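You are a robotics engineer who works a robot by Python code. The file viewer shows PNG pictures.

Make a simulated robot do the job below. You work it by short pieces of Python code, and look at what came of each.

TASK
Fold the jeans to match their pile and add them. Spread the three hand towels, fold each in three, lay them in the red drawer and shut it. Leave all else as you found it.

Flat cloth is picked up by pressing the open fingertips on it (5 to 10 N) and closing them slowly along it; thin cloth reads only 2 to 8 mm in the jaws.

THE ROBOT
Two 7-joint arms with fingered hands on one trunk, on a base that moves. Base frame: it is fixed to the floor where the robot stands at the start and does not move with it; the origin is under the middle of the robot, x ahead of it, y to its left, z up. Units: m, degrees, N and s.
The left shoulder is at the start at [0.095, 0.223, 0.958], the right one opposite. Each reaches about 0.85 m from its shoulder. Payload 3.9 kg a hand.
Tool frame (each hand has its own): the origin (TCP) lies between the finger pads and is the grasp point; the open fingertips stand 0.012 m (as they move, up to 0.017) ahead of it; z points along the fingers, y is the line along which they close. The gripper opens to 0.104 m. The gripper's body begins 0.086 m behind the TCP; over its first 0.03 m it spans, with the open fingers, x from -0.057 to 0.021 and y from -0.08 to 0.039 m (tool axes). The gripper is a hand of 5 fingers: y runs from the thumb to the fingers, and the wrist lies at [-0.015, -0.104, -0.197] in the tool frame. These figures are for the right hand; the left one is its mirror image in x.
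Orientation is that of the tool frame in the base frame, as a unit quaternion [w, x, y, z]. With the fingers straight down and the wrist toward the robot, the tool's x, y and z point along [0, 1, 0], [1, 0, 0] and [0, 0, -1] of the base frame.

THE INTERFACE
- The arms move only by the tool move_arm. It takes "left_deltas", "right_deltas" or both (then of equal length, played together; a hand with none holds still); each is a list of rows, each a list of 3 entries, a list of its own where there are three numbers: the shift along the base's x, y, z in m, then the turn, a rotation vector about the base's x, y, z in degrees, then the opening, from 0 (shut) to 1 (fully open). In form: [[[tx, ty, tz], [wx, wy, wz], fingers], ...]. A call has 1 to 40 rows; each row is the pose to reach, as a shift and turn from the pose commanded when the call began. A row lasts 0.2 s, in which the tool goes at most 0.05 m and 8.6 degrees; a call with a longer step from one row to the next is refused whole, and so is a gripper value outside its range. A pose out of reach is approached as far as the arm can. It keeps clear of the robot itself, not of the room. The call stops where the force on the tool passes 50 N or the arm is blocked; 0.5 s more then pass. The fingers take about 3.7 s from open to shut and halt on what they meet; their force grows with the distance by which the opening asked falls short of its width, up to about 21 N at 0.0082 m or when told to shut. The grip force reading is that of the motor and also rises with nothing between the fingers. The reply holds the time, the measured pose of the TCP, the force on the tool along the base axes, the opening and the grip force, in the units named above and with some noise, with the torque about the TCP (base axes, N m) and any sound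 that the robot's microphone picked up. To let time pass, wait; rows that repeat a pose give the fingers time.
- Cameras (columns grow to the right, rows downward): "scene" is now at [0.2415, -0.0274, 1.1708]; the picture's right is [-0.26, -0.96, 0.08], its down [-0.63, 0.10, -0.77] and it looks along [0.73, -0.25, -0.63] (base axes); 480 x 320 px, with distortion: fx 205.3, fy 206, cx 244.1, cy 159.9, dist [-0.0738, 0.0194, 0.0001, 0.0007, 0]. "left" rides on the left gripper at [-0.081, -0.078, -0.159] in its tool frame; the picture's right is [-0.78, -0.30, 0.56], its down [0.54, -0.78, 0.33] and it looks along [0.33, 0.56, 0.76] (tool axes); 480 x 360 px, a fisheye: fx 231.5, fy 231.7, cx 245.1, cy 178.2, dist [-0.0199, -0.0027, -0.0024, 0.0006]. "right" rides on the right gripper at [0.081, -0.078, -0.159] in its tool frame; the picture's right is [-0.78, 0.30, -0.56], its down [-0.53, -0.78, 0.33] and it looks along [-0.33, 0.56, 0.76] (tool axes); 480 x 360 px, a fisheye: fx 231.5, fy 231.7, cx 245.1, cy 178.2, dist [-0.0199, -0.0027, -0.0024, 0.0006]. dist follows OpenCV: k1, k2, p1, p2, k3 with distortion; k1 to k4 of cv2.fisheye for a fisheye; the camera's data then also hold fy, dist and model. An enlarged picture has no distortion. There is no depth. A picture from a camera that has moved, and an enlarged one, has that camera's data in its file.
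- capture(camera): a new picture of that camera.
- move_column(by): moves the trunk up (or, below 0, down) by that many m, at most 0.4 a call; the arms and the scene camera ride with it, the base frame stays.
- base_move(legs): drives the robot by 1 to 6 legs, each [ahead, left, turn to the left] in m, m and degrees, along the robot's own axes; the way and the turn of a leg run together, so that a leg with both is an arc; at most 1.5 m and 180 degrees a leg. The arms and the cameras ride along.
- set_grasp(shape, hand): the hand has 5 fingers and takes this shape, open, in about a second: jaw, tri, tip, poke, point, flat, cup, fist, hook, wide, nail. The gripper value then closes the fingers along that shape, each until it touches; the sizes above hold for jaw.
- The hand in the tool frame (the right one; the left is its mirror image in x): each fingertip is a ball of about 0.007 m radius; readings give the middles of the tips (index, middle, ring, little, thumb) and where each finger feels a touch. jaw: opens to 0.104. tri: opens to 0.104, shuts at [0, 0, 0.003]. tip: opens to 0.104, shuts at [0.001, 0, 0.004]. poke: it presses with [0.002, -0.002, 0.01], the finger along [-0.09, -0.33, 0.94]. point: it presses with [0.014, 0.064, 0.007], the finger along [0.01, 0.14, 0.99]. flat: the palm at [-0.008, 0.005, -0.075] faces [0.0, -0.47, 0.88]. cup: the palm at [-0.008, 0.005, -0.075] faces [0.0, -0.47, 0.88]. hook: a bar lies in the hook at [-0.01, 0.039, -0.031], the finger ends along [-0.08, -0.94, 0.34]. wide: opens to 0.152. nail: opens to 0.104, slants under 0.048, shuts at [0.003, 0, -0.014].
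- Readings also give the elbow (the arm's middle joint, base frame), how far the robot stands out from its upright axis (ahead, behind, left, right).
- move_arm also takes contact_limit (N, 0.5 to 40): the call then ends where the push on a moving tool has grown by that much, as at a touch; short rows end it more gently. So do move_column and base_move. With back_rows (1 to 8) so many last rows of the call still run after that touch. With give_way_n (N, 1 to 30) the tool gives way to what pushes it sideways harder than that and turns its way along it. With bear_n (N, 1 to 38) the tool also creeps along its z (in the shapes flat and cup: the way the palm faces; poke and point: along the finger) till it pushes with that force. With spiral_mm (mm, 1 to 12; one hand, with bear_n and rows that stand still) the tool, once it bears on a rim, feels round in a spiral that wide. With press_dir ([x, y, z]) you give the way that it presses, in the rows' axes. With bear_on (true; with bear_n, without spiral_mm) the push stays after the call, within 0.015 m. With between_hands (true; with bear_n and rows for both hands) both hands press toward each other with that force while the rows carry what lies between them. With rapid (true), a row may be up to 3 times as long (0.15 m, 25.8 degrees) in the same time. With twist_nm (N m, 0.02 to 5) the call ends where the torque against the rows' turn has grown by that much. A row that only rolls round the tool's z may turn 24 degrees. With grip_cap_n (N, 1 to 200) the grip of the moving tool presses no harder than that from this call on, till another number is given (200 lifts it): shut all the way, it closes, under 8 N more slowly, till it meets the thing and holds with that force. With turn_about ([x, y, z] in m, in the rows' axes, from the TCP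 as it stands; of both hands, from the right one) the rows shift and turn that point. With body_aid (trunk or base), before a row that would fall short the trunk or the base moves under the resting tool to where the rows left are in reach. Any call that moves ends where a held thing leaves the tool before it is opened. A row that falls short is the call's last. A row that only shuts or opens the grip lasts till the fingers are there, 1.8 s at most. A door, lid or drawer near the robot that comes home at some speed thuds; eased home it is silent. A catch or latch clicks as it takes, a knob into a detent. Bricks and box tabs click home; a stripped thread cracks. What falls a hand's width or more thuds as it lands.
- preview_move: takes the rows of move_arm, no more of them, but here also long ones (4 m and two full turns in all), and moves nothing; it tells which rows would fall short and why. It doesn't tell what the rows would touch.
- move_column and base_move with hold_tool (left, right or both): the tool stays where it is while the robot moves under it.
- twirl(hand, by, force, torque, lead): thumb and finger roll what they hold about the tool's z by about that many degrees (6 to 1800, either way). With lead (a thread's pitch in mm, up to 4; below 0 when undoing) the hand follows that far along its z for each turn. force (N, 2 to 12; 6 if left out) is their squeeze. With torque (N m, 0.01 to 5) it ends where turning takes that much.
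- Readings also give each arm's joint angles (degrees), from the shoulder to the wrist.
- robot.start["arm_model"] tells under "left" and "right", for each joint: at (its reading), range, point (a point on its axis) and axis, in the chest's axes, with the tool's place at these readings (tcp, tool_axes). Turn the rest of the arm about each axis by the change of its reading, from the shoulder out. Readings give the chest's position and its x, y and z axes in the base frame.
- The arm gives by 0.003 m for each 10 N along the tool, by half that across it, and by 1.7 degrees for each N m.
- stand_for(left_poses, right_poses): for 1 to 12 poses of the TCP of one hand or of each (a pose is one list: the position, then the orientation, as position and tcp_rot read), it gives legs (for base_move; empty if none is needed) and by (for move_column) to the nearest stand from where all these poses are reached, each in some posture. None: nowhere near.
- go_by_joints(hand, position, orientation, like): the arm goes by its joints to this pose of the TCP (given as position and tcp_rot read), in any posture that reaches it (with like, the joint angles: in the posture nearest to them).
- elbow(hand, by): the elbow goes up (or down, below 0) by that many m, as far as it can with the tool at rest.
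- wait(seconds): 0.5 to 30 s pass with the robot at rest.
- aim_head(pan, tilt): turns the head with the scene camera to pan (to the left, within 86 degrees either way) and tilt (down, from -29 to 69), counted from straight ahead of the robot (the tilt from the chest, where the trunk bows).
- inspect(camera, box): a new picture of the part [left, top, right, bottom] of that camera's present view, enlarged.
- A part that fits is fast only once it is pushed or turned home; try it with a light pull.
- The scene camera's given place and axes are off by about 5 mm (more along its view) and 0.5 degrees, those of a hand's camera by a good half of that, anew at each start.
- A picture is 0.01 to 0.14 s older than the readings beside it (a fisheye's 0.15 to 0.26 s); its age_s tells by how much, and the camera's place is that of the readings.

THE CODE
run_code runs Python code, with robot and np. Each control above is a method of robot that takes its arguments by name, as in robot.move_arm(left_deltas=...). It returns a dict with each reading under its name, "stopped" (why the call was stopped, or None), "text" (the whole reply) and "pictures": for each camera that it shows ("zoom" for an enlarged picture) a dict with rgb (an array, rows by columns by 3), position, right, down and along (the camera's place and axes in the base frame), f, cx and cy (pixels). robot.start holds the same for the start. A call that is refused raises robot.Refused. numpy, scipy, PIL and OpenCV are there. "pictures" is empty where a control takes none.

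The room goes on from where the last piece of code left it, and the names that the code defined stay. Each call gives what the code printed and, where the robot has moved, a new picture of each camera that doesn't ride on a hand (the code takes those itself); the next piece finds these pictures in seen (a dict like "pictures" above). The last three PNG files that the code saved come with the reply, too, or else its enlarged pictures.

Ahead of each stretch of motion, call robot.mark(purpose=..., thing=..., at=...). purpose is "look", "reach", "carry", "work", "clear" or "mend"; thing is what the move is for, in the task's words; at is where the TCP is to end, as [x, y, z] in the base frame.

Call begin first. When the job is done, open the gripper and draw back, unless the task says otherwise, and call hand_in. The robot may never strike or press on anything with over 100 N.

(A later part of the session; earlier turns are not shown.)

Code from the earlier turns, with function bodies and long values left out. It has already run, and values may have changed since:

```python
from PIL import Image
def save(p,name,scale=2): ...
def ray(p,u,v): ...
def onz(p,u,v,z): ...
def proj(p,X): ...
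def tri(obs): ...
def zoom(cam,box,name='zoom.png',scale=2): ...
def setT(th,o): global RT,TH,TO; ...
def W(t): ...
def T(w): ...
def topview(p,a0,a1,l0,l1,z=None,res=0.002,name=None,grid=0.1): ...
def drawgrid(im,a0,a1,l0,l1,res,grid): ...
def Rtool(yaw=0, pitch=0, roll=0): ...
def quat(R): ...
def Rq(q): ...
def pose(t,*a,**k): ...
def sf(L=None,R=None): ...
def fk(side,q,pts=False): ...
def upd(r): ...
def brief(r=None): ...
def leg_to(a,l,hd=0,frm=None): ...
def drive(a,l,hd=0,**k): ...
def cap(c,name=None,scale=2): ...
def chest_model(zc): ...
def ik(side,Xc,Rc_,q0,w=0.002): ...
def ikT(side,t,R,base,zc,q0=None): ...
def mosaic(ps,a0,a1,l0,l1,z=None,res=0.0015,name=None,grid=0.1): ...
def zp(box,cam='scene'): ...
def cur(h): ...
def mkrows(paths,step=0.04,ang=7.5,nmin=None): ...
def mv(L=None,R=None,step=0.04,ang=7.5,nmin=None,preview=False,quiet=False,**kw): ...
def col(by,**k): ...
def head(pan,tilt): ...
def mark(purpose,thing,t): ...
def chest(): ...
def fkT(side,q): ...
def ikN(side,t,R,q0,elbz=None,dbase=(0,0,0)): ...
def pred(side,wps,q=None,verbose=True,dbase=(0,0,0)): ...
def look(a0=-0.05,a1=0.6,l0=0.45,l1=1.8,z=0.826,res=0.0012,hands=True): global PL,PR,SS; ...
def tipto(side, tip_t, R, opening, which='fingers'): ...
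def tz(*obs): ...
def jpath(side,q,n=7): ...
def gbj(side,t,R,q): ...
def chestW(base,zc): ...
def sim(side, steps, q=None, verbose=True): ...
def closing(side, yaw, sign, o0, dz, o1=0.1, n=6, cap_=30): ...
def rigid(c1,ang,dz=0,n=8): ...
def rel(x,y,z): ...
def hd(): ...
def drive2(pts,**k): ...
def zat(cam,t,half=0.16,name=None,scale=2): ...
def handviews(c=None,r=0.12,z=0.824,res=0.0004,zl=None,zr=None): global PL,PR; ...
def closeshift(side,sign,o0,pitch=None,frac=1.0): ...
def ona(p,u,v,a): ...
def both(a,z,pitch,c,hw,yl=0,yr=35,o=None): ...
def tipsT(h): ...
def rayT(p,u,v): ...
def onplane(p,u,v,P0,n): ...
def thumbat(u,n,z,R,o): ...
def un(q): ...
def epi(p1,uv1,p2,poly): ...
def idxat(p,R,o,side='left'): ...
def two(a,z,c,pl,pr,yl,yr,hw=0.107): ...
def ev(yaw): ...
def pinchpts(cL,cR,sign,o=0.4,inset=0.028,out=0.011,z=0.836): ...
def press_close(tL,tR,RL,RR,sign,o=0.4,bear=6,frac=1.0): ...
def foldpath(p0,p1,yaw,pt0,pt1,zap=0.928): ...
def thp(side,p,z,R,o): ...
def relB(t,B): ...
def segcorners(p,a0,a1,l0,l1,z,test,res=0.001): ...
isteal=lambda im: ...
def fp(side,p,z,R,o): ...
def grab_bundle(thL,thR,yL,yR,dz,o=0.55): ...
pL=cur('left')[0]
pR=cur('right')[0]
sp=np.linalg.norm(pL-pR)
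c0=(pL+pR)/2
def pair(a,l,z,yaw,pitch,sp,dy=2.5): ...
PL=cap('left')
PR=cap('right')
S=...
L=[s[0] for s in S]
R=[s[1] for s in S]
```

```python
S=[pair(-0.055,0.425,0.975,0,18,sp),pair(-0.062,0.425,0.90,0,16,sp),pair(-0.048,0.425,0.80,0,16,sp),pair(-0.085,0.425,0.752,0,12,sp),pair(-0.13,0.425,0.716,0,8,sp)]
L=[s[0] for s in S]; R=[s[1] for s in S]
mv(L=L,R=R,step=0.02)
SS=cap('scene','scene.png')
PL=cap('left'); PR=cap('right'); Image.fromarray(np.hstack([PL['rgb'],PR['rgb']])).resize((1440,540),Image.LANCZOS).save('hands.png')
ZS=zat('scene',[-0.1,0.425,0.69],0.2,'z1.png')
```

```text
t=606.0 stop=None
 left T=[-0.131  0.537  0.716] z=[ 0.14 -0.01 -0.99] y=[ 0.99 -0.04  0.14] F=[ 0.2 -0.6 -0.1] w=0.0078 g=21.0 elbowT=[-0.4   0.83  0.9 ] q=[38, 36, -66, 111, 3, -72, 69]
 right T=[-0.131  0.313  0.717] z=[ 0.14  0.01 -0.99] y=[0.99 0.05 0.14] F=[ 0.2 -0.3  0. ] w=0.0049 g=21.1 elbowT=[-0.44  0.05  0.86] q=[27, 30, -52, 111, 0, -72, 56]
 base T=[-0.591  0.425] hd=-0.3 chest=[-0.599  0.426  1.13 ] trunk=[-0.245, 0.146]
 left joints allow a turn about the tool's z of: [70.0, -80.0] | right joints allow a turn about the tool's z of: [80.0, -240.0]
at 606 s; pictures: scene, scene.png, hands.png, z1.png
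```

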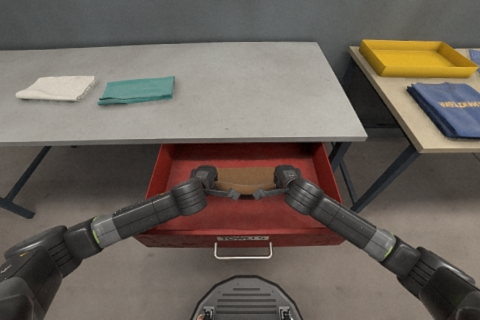

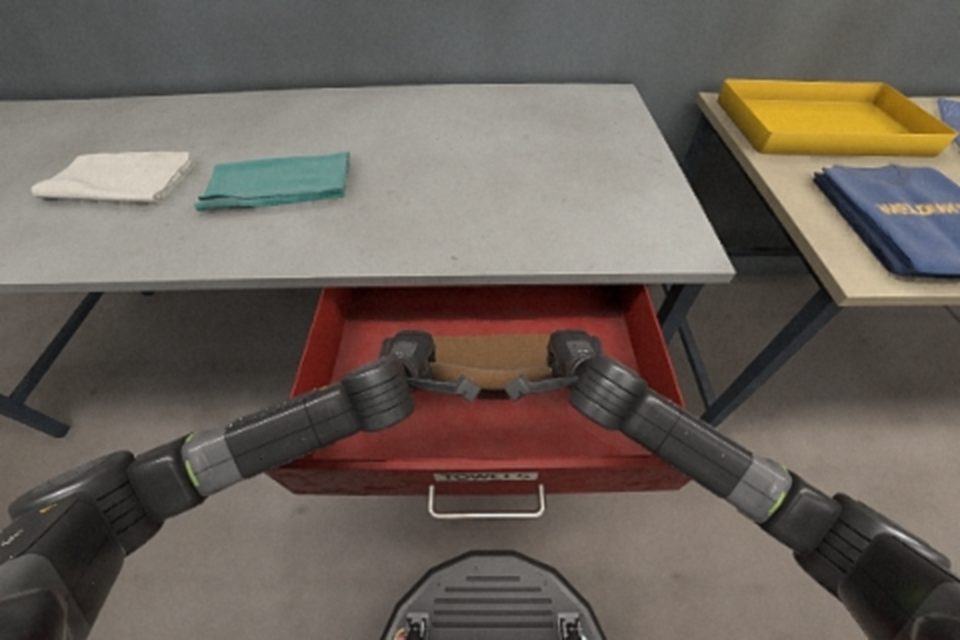

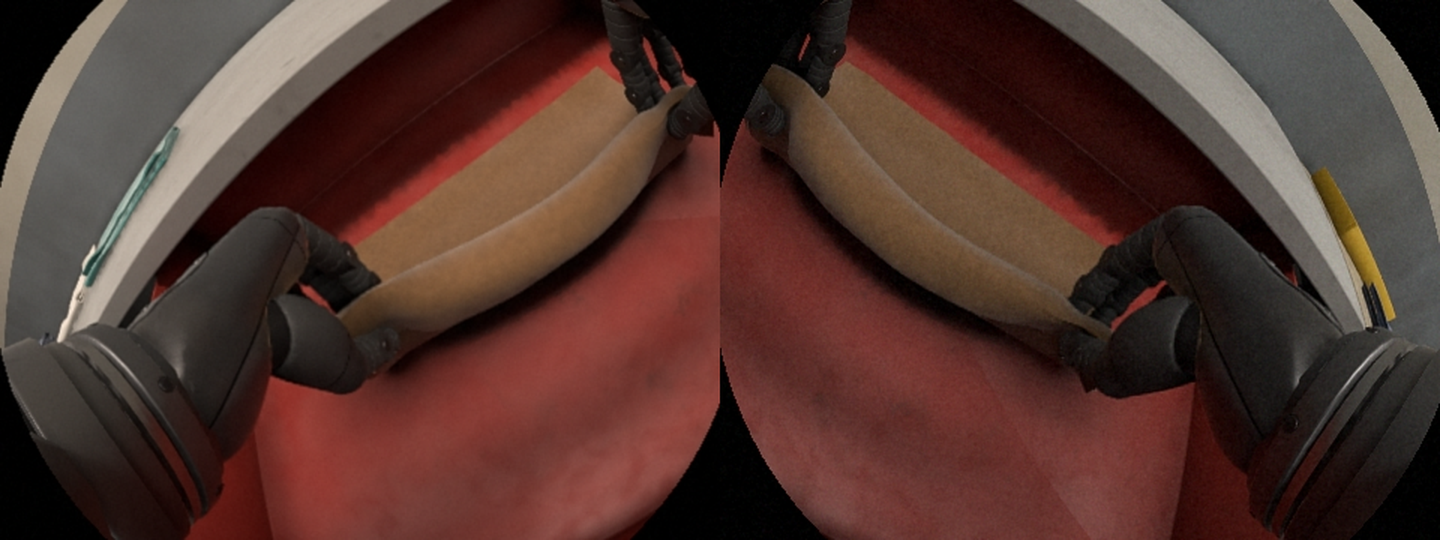

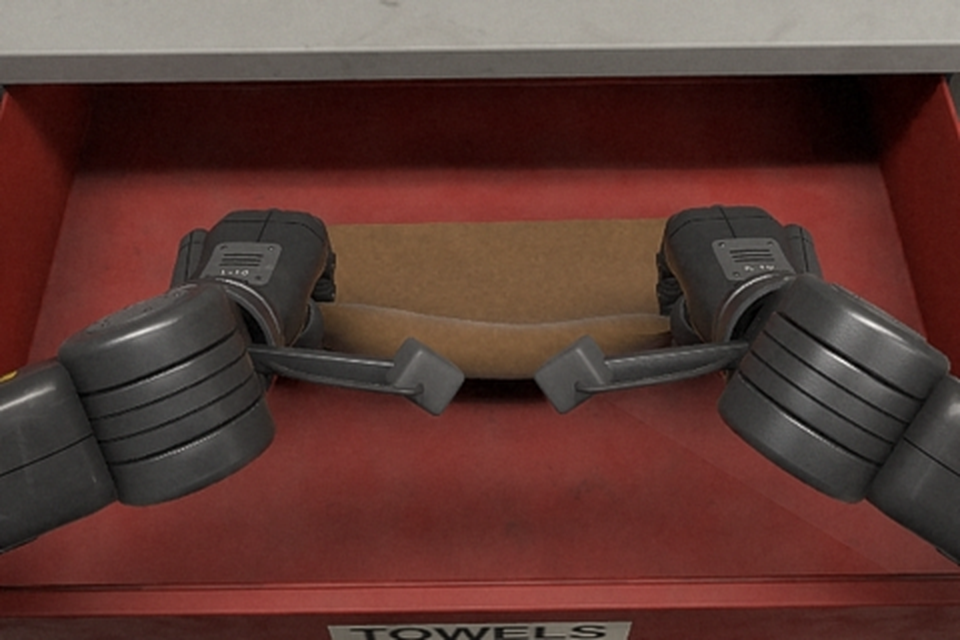

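```python
def ray_any(p,u,v):
    o=T(p['position']); 
    for z in (0.0,2.0):
        X=T(onz(p,u,v,z)); 
        if (X-o)@(RT.T@np.array(p['along']))>0: return o,(X-o)/np.linalg.norm(X-o)
def hit(p,u,v,ax,val):
    o,d=ray_any(p,u,v); return (o+d*(val-o[ax])/d[ax]).round(3)
print('left wall foot',hit(PL,255/1.5,430/1.5,1,0.715),hit(PL,272/1.5,535/1.5,1,0.715))
print('right wall foot',hit(PR,(1193-720)/1.5,395/1.5,1,0.141),hit(PR,(1172-720)/1.5,535/1.5,1,0.141))
print('scene wall feet',[onplane(ZS,*uv,[0,0,0.667],np.array([0,0,1.])).round(3) for uv in ((76,170),(33,360),(882,165),(925,340),(500,222))])
for z in (0.66,0.67,0.68,0.69): print(z,hit(PL,480/1.5,163/1.5,2,z),hit(PR,(980-720)/1.5,163/1.5,2,z),onplane(ZS,500,222,[0,0,z],np.array([0,0,1.])).round(3))
```

```text
left wall foot [-0.121  0.715  0.664] [-0.225  0.715  0.665]
right wall foot [-0.084  0.141  0.657] [-0.226  0.141  0.659]
scene wall feet [array([0.037, 0.713, 0.667]), array([-0.115,  0.709,  0.667]), array([0.038, 0.139, 0.667]), array([-0.104,  0.142,  0.667]), array([-0.01 ,  0.412,  0.667])]
0.66 [-0.01  0.42  0.66] [-0.008  0.426  0.66 ] [-0.005  0.412  0.66 ]
0.67 [-0.021  0.422  0.67 ] [-0.019  0.424  0.67 ] [-0.012  0.412  0.67 ]
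0.68 [-0.032  0.424  0.68 ] [-0.03   0.422  0.68 ] [-0.019  0.413  0.68 ]
0.69 [-0.043  0.426  0.69 ] [-0.042  0.421  0.69 ] [-0.026  0.413  0.69 ]
at 606 s; pictures: none, as the robot has not moved
```

```python
s=pair(-0.148,0.425,0.692,0,6,sp)
mv(L=[s[0]],R=[s[1]],step=0.012,quiet=True)
pL=cur('left')[0]; pR=cur('right')[0]; ex=np.array([1.,0,0])
L=[fp('left',pL+0.012*ex,0.682,Rtool(-2,2),0.35),fp('left',pL+0.012*ex,0.684,Rtool(-2,0),0.8)]
R=[fp('right',pR+0.012*ex,0.682,Rtool(2,2),0.35),fp('right',pR+0.012*ex,0.684,Rtool(2,0),0.8)]
pred('left',L); pred('right',R)
mark('clear','brown towel, folded',(L[1][0]+R[1][0])/2)
mv(L=L,R=R,nmin=[6,8])
handviews(zl=0.675,zr=0.675)
```

```text
left [-0.162  0.534  0.692] q [ 37  36 -69 112   7 -75  70] err 0.0 0.0 elbow [-0.404  0.826  0.898]
left [-0.185  0.535  0.695] q [ 36  37 -69 115   8 -78  70] err 0.0 0.0 elbow [-0.41   0.831  0.898]
right [-0.161  0.316  0.692] q [ 25  30 -53 111   3 -75  56] err 0.0 0.0 elbow [-0.448  0.052  0.859]
right [-0.184  0.315  0.695] q [ 24  31 -53 115   4 -79  57] err 0.0 0.0 elbow [-0.456  0.047  0.859]
t=611.1 stop=None
 left T=[-0.185  0.535  0.694] z=[-0. -0. -1.] y=[ 1.   -0.04 -0.  ] F=[ 0.3 -0.1 -0.2] w=0.0834 g=0.0 elbowT=[-0.41  0.83  0.9 ] q=[35, 37, -68, 115, 8, -77, 69]
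 right T=[-0.184  0.315  0.695] z=[-0. -0. -1.] y=[ 1.    0.04 -0.  ] F=[-0.2 -0.1  0.4] w=0.0834 g=0.2 elbowT=[-0.46  0.05  0.86] q=[23, 30, -53, 115, 3, -78, 56]
 base T=[-0.591  0.425] hd=-0.3 chest=[-0.599  0.426  1.13 ] trunk=[-0.245, 0.146]
 left joints allow a turn about the tool's z of: [240.0, -70.0] | right joints allow a turn about the tool's z of: [70.0, -240.0]
at 611 s; pictures: scene, hands.png, t1.png
```

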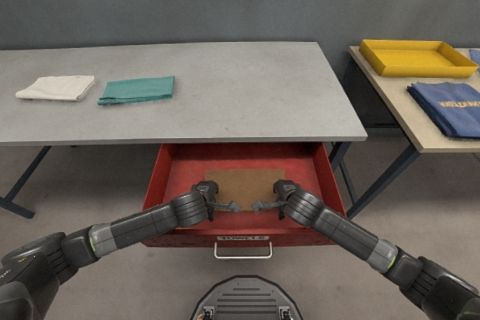

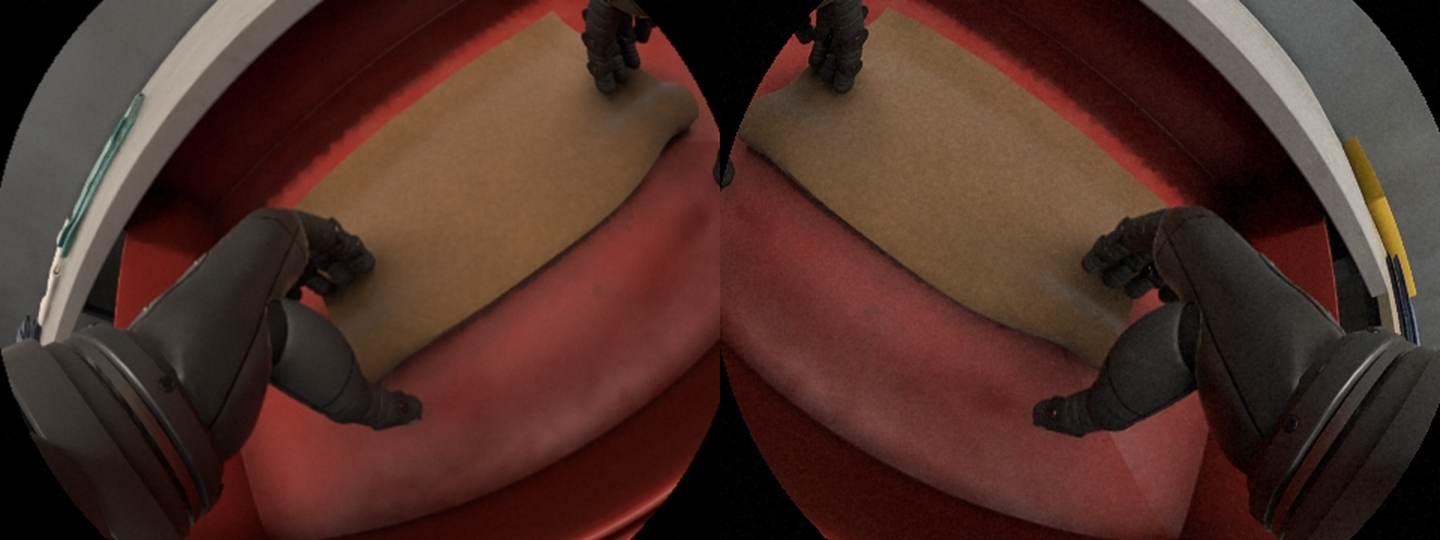

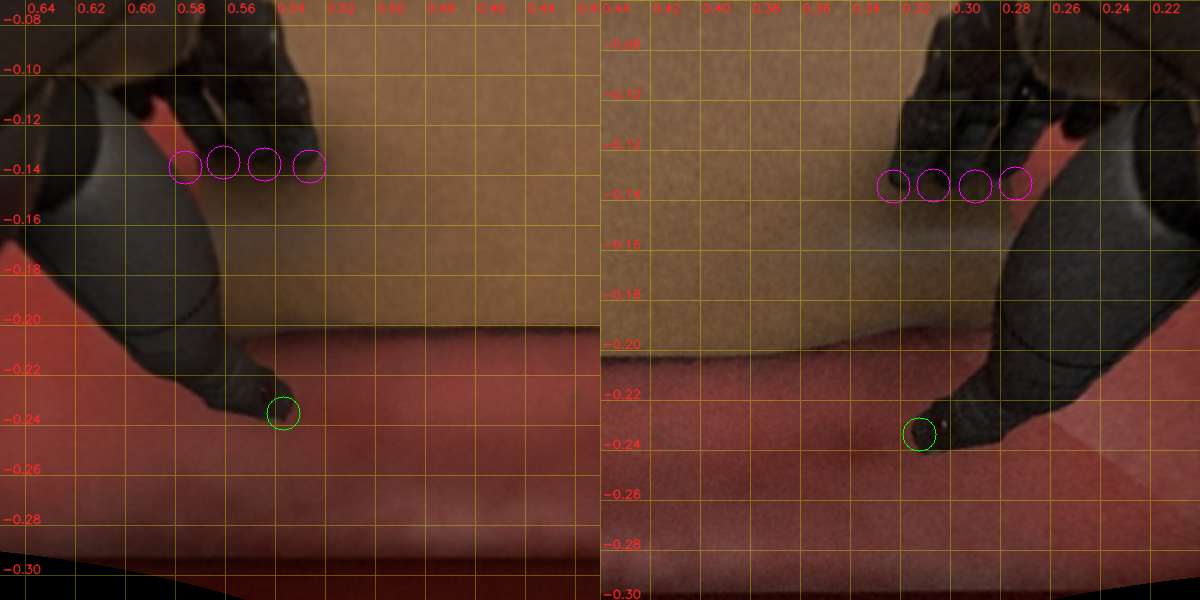

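```python
B=(-0.48,0.792,6.5); h0=hd()
tL,tR,yw=pinchpts((0.184,1.021),(0.219,0.722),+1,o=0.6,inset=0.036,out=0.013,z=0.885); print(tL,tR,yw)
fL=(rel(*relB(tL,B)),Rtool(yw-B[2]+h0-2,12),0.6); fR=(rel(*relB(tR,B)),Rtool(yw-B[2]+h0+2,12),0.6)
pL=cur('left')[0]; pR=cur('right')[0]
L=[(pL+[0.005,0,0.04],None,None),([-0.115,0.54,0.845],Rtool(-2,6),0.7),([-0.04,0.54,0.885],Rtool(-2,10),0.62),fL]
R=[(pR+[0.005,0,0.04],None,None),([-0.115,0.31,0.845],Rtool(2,6),0.7),([-0.04,0.31,0.885],Rtool(2,10),0.62),fR]
pred('left',L[1:]); pred('right',R[1:])
mark('reach','teal towel, folded',(tL+tR)/2-[0,0,0.045])
mv(L=L,R=R,step=0.035,quiet=True)
ZS=zat('scene',[-0.11,0.425,0.68],0.17,'z1.png')
drive(*B)
handviews(zl=0.828,zr=0.828)
Image.open('z1.png').save('z1.png')
```

```text
[0.2137 0.9882 0.885 ] [0.2403 0.7607 0.885 ] 6.676480060402104
left [-0.115  0.54   0.845] q [ 51  36 -59 121  22 -89  62] err 0.0 0.0 elbow [-0.352  0.828  0.947]
left [-0.04   0.54   0.885] q [ 59  32 -57 109  24 -84  56] err 0.0 0.0 elbow [-0.321  0.81   0.969]
left [0.122 0.538 0.885] q [ 70  17 -57  66  28 -62  41] err 0.0 0.0 elbow [-0.266  0.73   1.006]
right [-0.115  0.31   0.845] q [ 40  29 -45 120  15 -93  50] err 0.0 0.0 elbow [-0.38   0.058  0.897]
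right [-0.04   0.31   0.885] q [ 49  25 -43 108  17 -88  45] err 0.0 0.0 elbow [-0.34   0.076  0.922]
right [0.121 0.309 0.885] q [ 65  13 -44  65  20 -65  33] err 0.0 0.0 elbow [-0.276  0.144  0.979]
t=617.5 stop=None
 left T=[0.212 0.989 0.885] z=[ 0.21  0.02 -0.98] y=[0.97 0.08 0.21] F=[-0.   0.1  0.2] w=0.0642 g=0.1 elbowT=[-0.2   1.13  1.01] q=[69, 18, -56, 67, 27, -62, 41]
 right T=[0.24  0.761 0.885] z=[ 0.21  0.03 -0.98] y=[0.97 0.15 0.21] F=[ 0.1 -0.7  0.3] w=0.0640 g=0.0 elbowT=[-0.13  0.55  0.98] q=[63, 12, -42, 66, 19, -65, 32]
 base T=[-0.48   0.787] hd=6.8 chest=[-0.487  0.787  1.13 ] trunk=[-0.246, 0.146]
at 618 s; pictures: scene, hands.png, t1.png, z1.png
```

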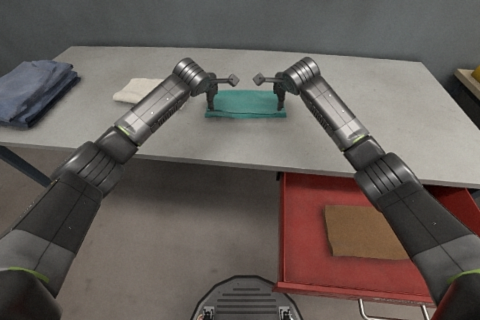

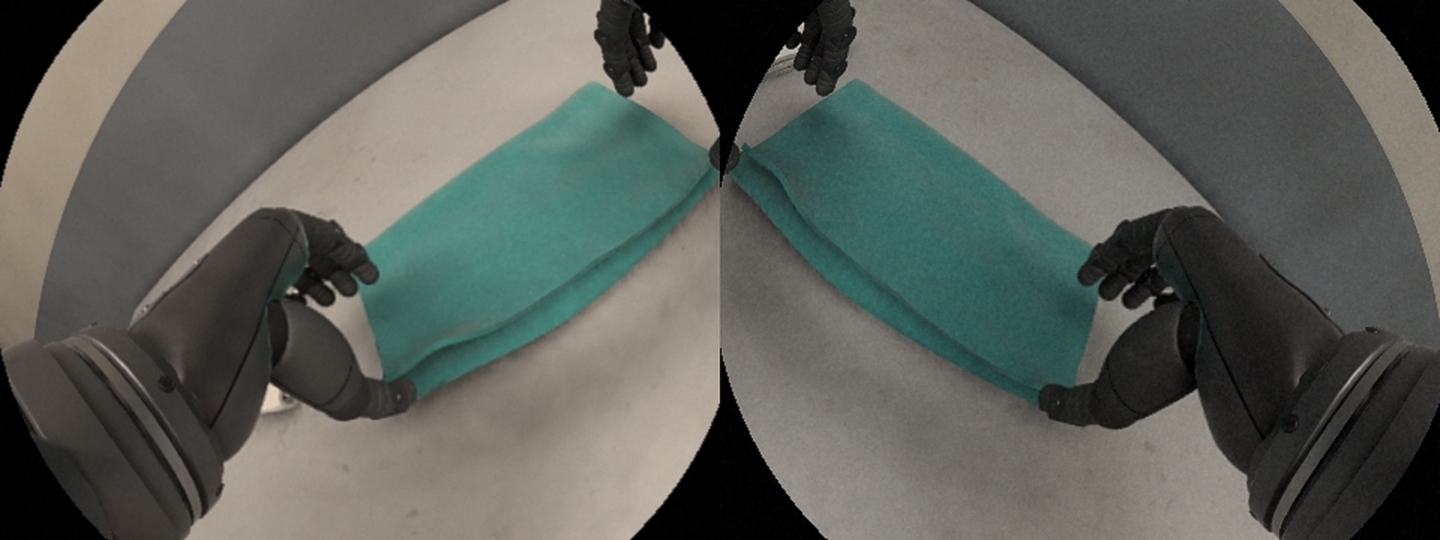

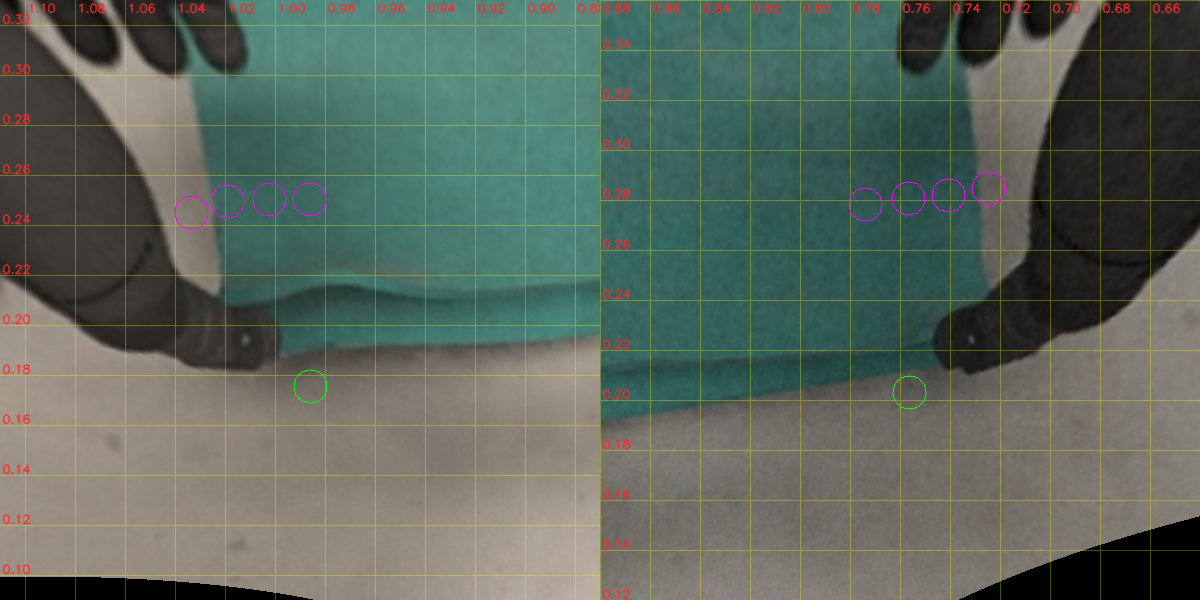

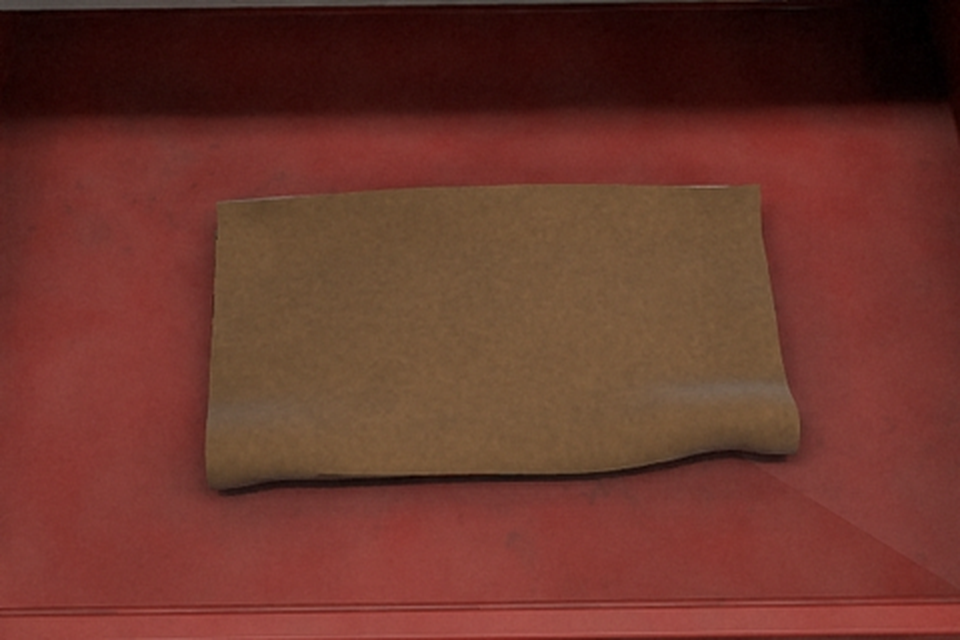

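```python
grab_bundle([0.177,0.987],[0.200,0.758],4.5,8.5,0.012,o=0.62)
L=closing('left',4.5,+1,0.62,0.0115,o1=0.1,n=7)+[(None,None,0.0)]; R=closing('right',8.5,+1,0.62,0.0115,o1=0.1,n=7)+[(None,None,0.0)]
mv(L=L,R=R,nmin=[2]*7+[2],bear_n=4.5,press_dir=[0,0,-1])
ZL=zat('left',cur('left')[0],0.07,'z2.png'); ZR=zat('right',cur('right')[0],0.07,'z3.png')
PL=cap('left'); PR=cap('right'); Image.fromarray(np.hstack([PL['rgb'],PR['rgb']])).resize((1440,540),Image.LANCZOS).save('hands.png')
```

```text
contact [[0.256 0.987 0.839]
 [0.177 0.987 0.828]] [[0.278 0.776 0.839]
 [0.2   0.758 0.829]] [ 0.1 -0.7  3. ] [-0.3 -1.   2.5]
t=623.3 stop=None
 left T=[0.237 0.991 0.836] z=[ 0.33  0.03 -0.94] y=[0.94 0.07 0.33] F=[-0.9 -0.7  5.9] w=0.0154 g=20.3 elbowT=[-0.2   1.12  0.98] q=[64, 15, -56, 59, 17, -48, 44]
 right T=[0.26  0.768 0.835] z=[ 0.32  0.05 -0.95] y=[0.94 0.14 0.33] F=[-0.5 -0.7  4.6] w=0.0184 g=21.1 elbowT=[-0.15  0.56  0.95] q=[59, 10, -43, 60, 9, -51, 37]
 base T=[-0.48   0.787] hd=6.8 chest=[-0.489  0.787  1.13 ] trunk=[-0.246, 0.146]
 left joints allow a turn about the tool's z of: [60.0, -60.0] | right joints allow a turn about the tool's z of: [60.0, -70.0]
at 623 s; pictures: scene, z2.png, z3.png, hands.png
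```

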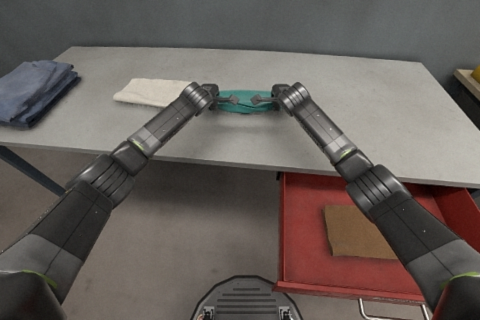

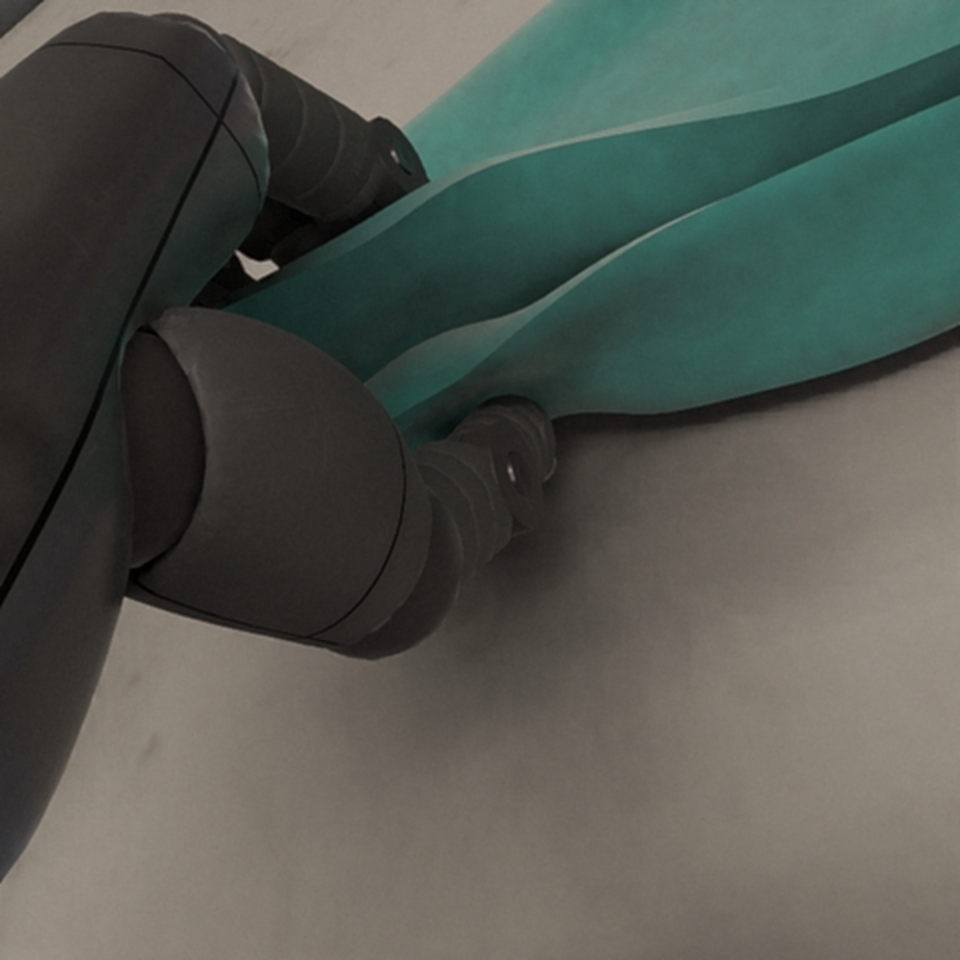

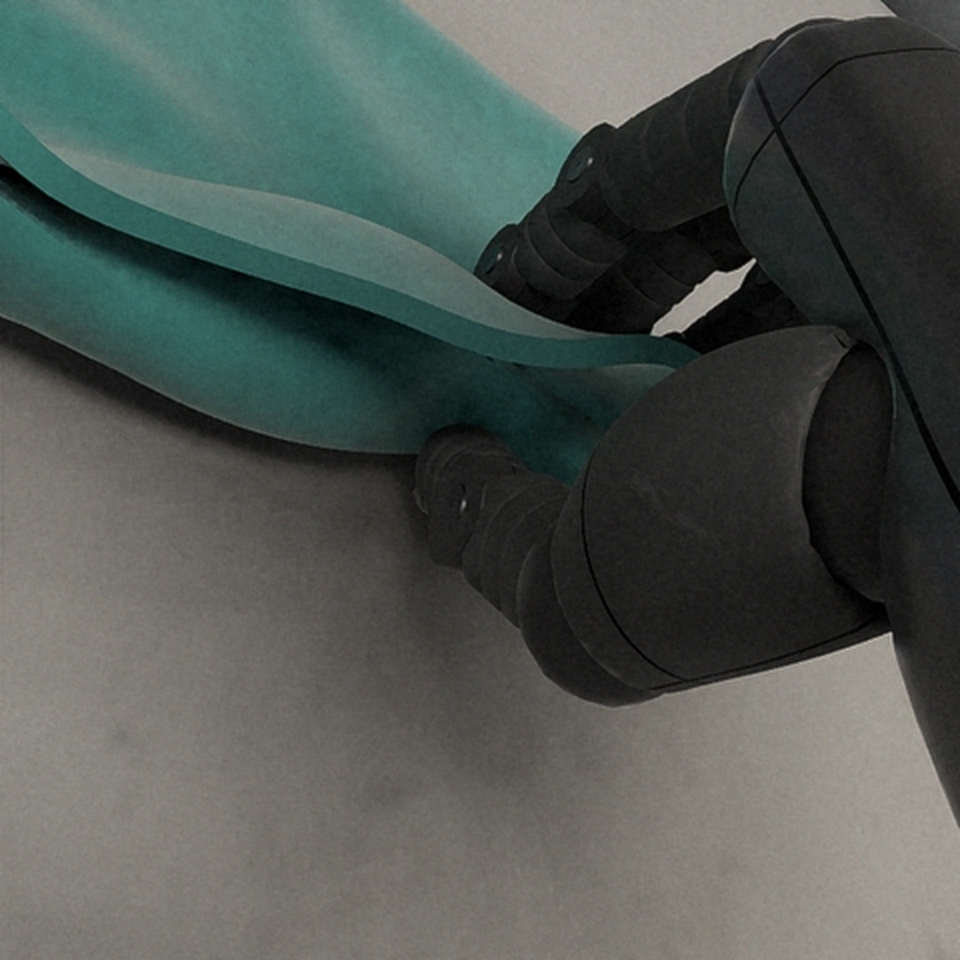

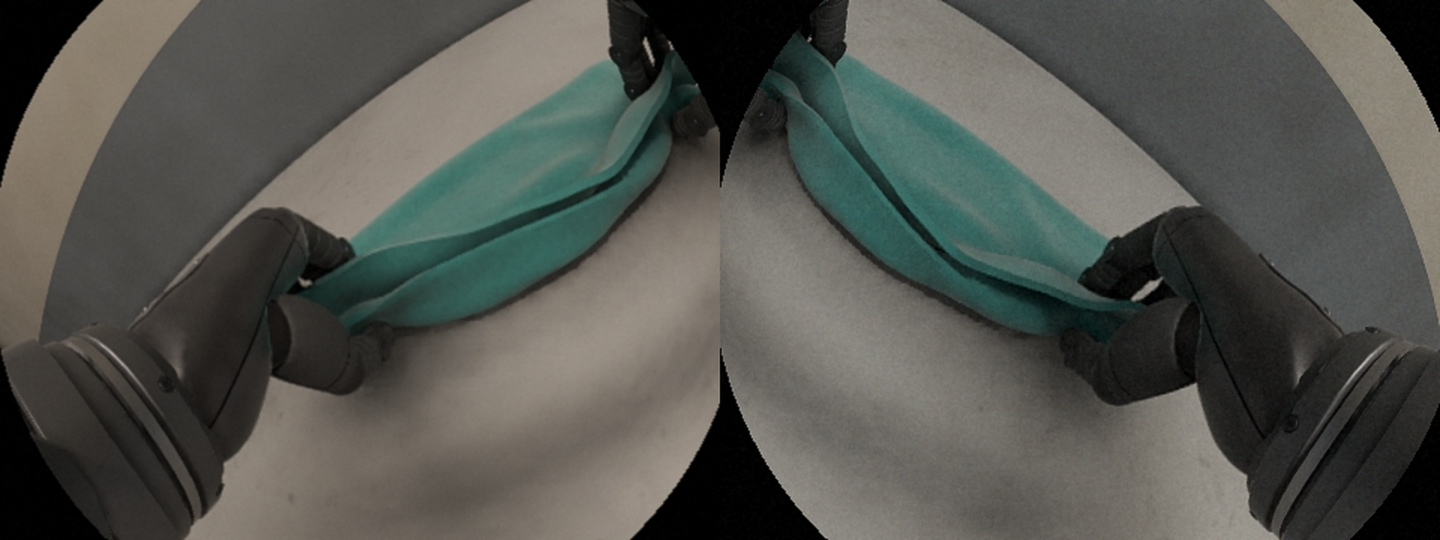

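```python
pL=cur('left')[0]; pR=cur('right')[0]; sp=np.linalg.norm(pL-pR); print(sp)
c0=(pL+pR)/2; h0=hd(); tgt=rel(0.56,0,0.99)
S=[pair(c0[0]-0.004,c0[1],0.875,6,22,sp),pair(c0[0]-0.025,c0[1]-0.003,0.94,6.3,22,sp),pair(tgt[0],tgt[1],0.985,h0,20,sp)]
L=[s[0] for s in S]; R=[s[1] for s in S]
pred('left',L[-1:]); pred('right',R[-1:])
mark('carry','teal towel, folded',[-0.135,0.425,0.71])
mv(L=L,R=R,step=0.022)
drive(-0.59,0.425,0)
SS=cap('scene','scene.png'); ZS=zat('scene',[-0.02,0.425,0.93],0.18,'z1.png')
PL=cap('left'); PR=cap('right'); Image.fromarray(np.hstack([PL['rgb'],PR['rgb']])).resize((1440,540),Image.LANCZOS).save('hands.png')
```

```text
0.22486749431609712
left [0.063 0.965 0.985] q [ 64  31 -52 114  22 -89  54] err 0.0 0.0 elbow [-0.241  1.198  0.993]
right [0.089 0.741 0.985] q [ 55  24 -39 114  16 -93  42] err 0.0 0.0 elbow [-0.167  0.482  0.947]
t=627.5 stop=None
 left T=[0.063 0.965 0.983] z=[ 0.33  0.02 -0.94] y=[0.94 0.07 0.33] F=[ 0.2 -0.3  0. ] w=0.0143 g=20.9 elbowT=[-0.24  1.2   1.  ] q=[64, 31, -51, 114, 22, -89, 54]
 right T=[0.088 0.741 0.983] z=[ 0.34  0.05 -0.94] y=[0.93 0.15 0.34] F=[ 0.6 -0.3 -0.5] w=0.0110 g=20.7 elbowT=[-0.17  0.48  0.94] q=[54, 23, -38, 115, 15, -93, 41]
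 base T=[-0.48   0.787] hd=6.8 chest=[-0.488  0.788  1.13 ] trunk=[-0.246, 0.146]
 left joints allow a turn about the tool's z of: [220.0, -40.0] | right joints allow a turn about the tool's z of: [40.0, -220.0]
t=630.6 stop=None
 left T=[-0.027  0.537  0.983] z=[ 0.33 -0.02 -0.94] y=[ 0.94 -0.03  0.33] F=[-0.1 -0.2 -0.4] w=0.0143 g=20.8 elbowT=[-0.3  0.8  1. ] q=[64, 31, -51, 114, 22, -89, 54]
 right T=[-0.025  0.312  0.983] z=[ 0.34  0.02 -0.94] y=[0.94 0.05 0.34] F=[ 0.3 -0.5 -0.2] w=0.0106 g=20.7 elbowT=[-0.31  0.08  0.94] q=[54, 23, -38, 115, 15, -93, 41]
 base T=[-0.587  0.425] hd=0.6 chest=[-0.593  0.421  1.13 ] trunk=[-0.246, 0.146]
at 632 s; pictures: scene, scene.png, z1.png, hands.png
```

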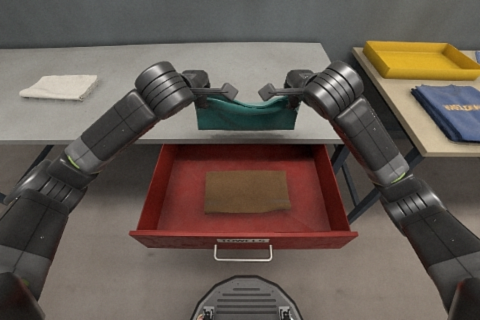

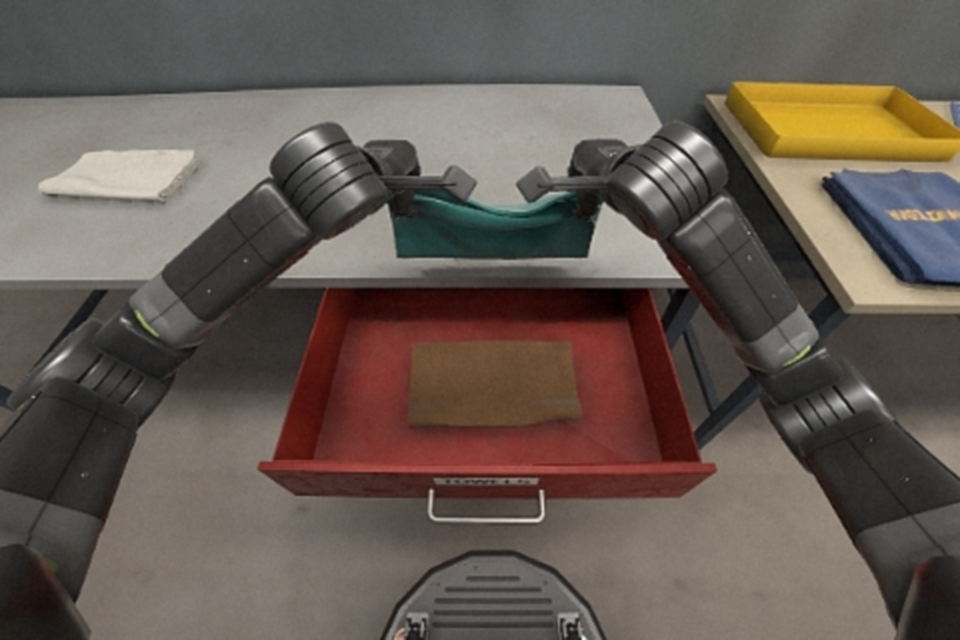

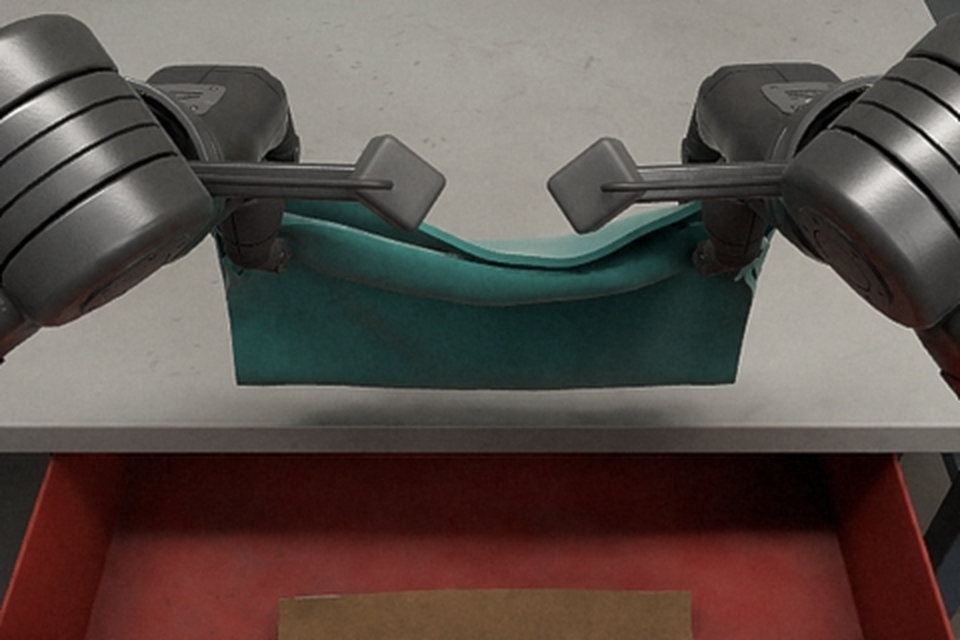

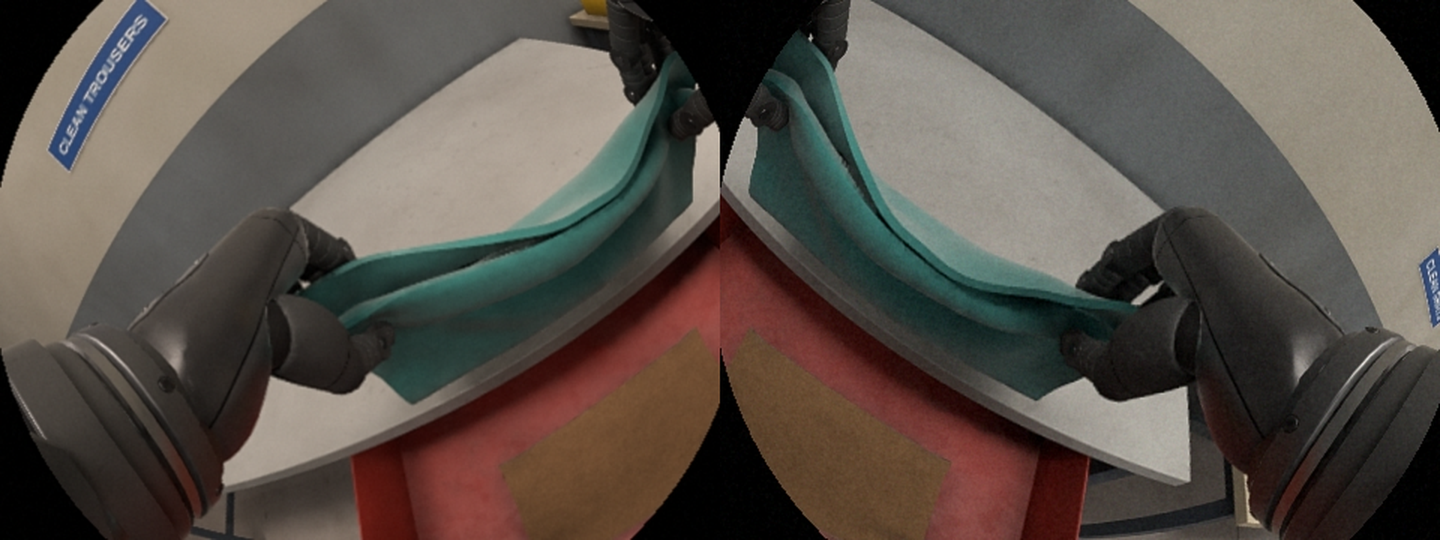

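```python
print(T(tri([(PL,413/1.5,403/1.5),(ZS,119,192.5)])[0]).round(3),T(tri([(PR,(1040-720)/1.5,400/1.5),(ZS,367,192)])[0]).round(3))
print('brown far corners',hit(PL,502/1.5,467/1.5,2,0.677),hit(PL,697/1.5,328/1.5,2,0.677),hit(PR,(950-720)/1.5,463/1.5,2,0.677),hit(PR,(750-720)/1.5,328/1.5,2,0.677))
mosaic([SS],-0.33,0.1,0.1,0.76,z=0.677,res=0.0007,grid=0.05,name='top.png');
```

```text
[-0.024  0.568  0.888] [-0.006  0.27   0.871]
brown far corners [-0.047  0.575  0.677] [-0.037  0.274  0.677] [-0.039  0.277  0.677] [-0.048  0.58   0.677]
at 632 s; pictures: top.png
```

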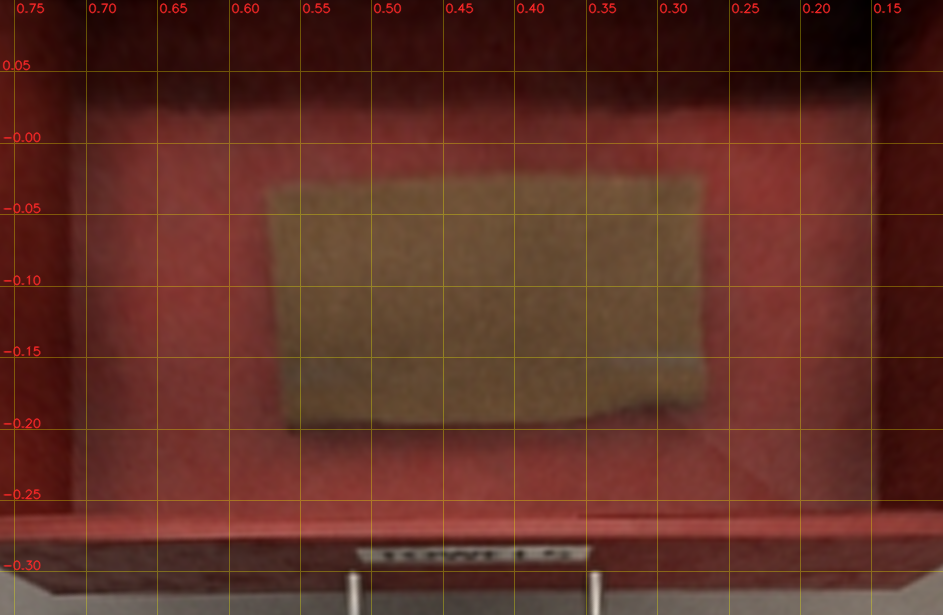

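```python
c=0.427
S=[pair(-0.055,c,0.955,0.5,17,sp),pair(-0.06,c,0.89,1,16,sp),pair(-0.049,c,0.795,1,16,sp),pair(-0.085,c,0.757,1,12,sp),pair(-0.125,c,0.724,1,8,sp),pair(-0.143,c,0.709,1,6,sp)]
L=[s[0] for s in S]; R=[s[1] for s in S]
pred('right',R[-1:])
mv(L=L,R=R,step=0.02)
PL=cap('left'); PR=cap('right'); Image.fromarray(np.hstack([PL['rgb'],PR['rgb']])).resize((1440,540),Image.LANCZOS).save('z1.png')
pL=cur('left')[0]; pR=cur('right')[0]
L=[fp('left',pL+0.012*ex,0.699,Rtool(-2,2),0.35),fp('left',pL+0.012*ex,0.701,Rtool(-2,0),0.82)]
R=[fp('right',pR+0.012*ex,0.699,Rtool(2,2),0.35),fp('right',pR+0.012*ex,0.701,Rtool(2,0),0.82)]
mark('clear','teal towel, folded',(L[1][0]+R[1][0])/2)
mv(L=L,R=R,nmin=[6,8])
handviews(zl=0.69,zr=0.69)
```

```text
right [-0.141  0.315  0.709] q [ 23  30 -50 113   0 -74  54] err 0.0 0.0 elbow [-0.445  0.052  0.855]
t=637.5 stop=None
 left T=[-0.145  0.54   0.708] z=[ 0.11 -0.   -0.99] y=[ 0.99 -0.02  0.11] F=[ 0.4 -0.3  0. ] w=0.0110 g=21.1 elbowT=[-0.41  0.83  0.9 ] q=[35, 36, -65, 113, 3, -73, 68]
 right T=[-0.14   0.315  0.709] z=[ 0.11  0.01 -0.99] y=[0.99 0.06 0.11] F=[-0.2  0.1  0.4] w=0.0082 g=21.0 elbowT=[-0.45  0.05  0.85] q=[22, 29, -48, 112, 0, -73, 52]
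 base T=[-0.587  0.425] hd=0.6 chest=[-0.594  0.421  1.13 ] trunk=[-0.246, 0.146]
 left joints allow a turn about the tool's z of: [240.0, -80.0] | right joints allow a turn about the tool's z of: [80.0, -240.0]
t=640.7 stop=None
 left T=[-0.183  0.539  0.712] z=[ 0. -0. -1.] y=[ 1.   -0.04  0.  ] F=[ 0.3 -0.   0. ] w=0.0853 g=0.1 elbowT=[-0.42  0.83  0.9 ] q=[34, 37, -65, 118, 8, -79, 66]
 right T=[-0.178  0.316  0.712] z=[ 0.  0. -1.] y=[1.   0.03 0.  ] F=[-0.1 -0.1  0.4] w=0.0857 g=0.0 elbowT=[-0.45  0.05  0.85] q=[21, 29, -49, 117, 2, -82, 53]
 base T=[-0.587  0.425] hd=0.6 chest=[-0.594  0.421  1.13 ] trunk=[-0.246, 0.146]
 left joints allow a turn about the tool's z of: [240.0, -50.0] | right joints allow a turn about the tool's z of: [70.0, -240.0]
at 641 s; pictures: scene, z1.png, hands.png, t1.png
```

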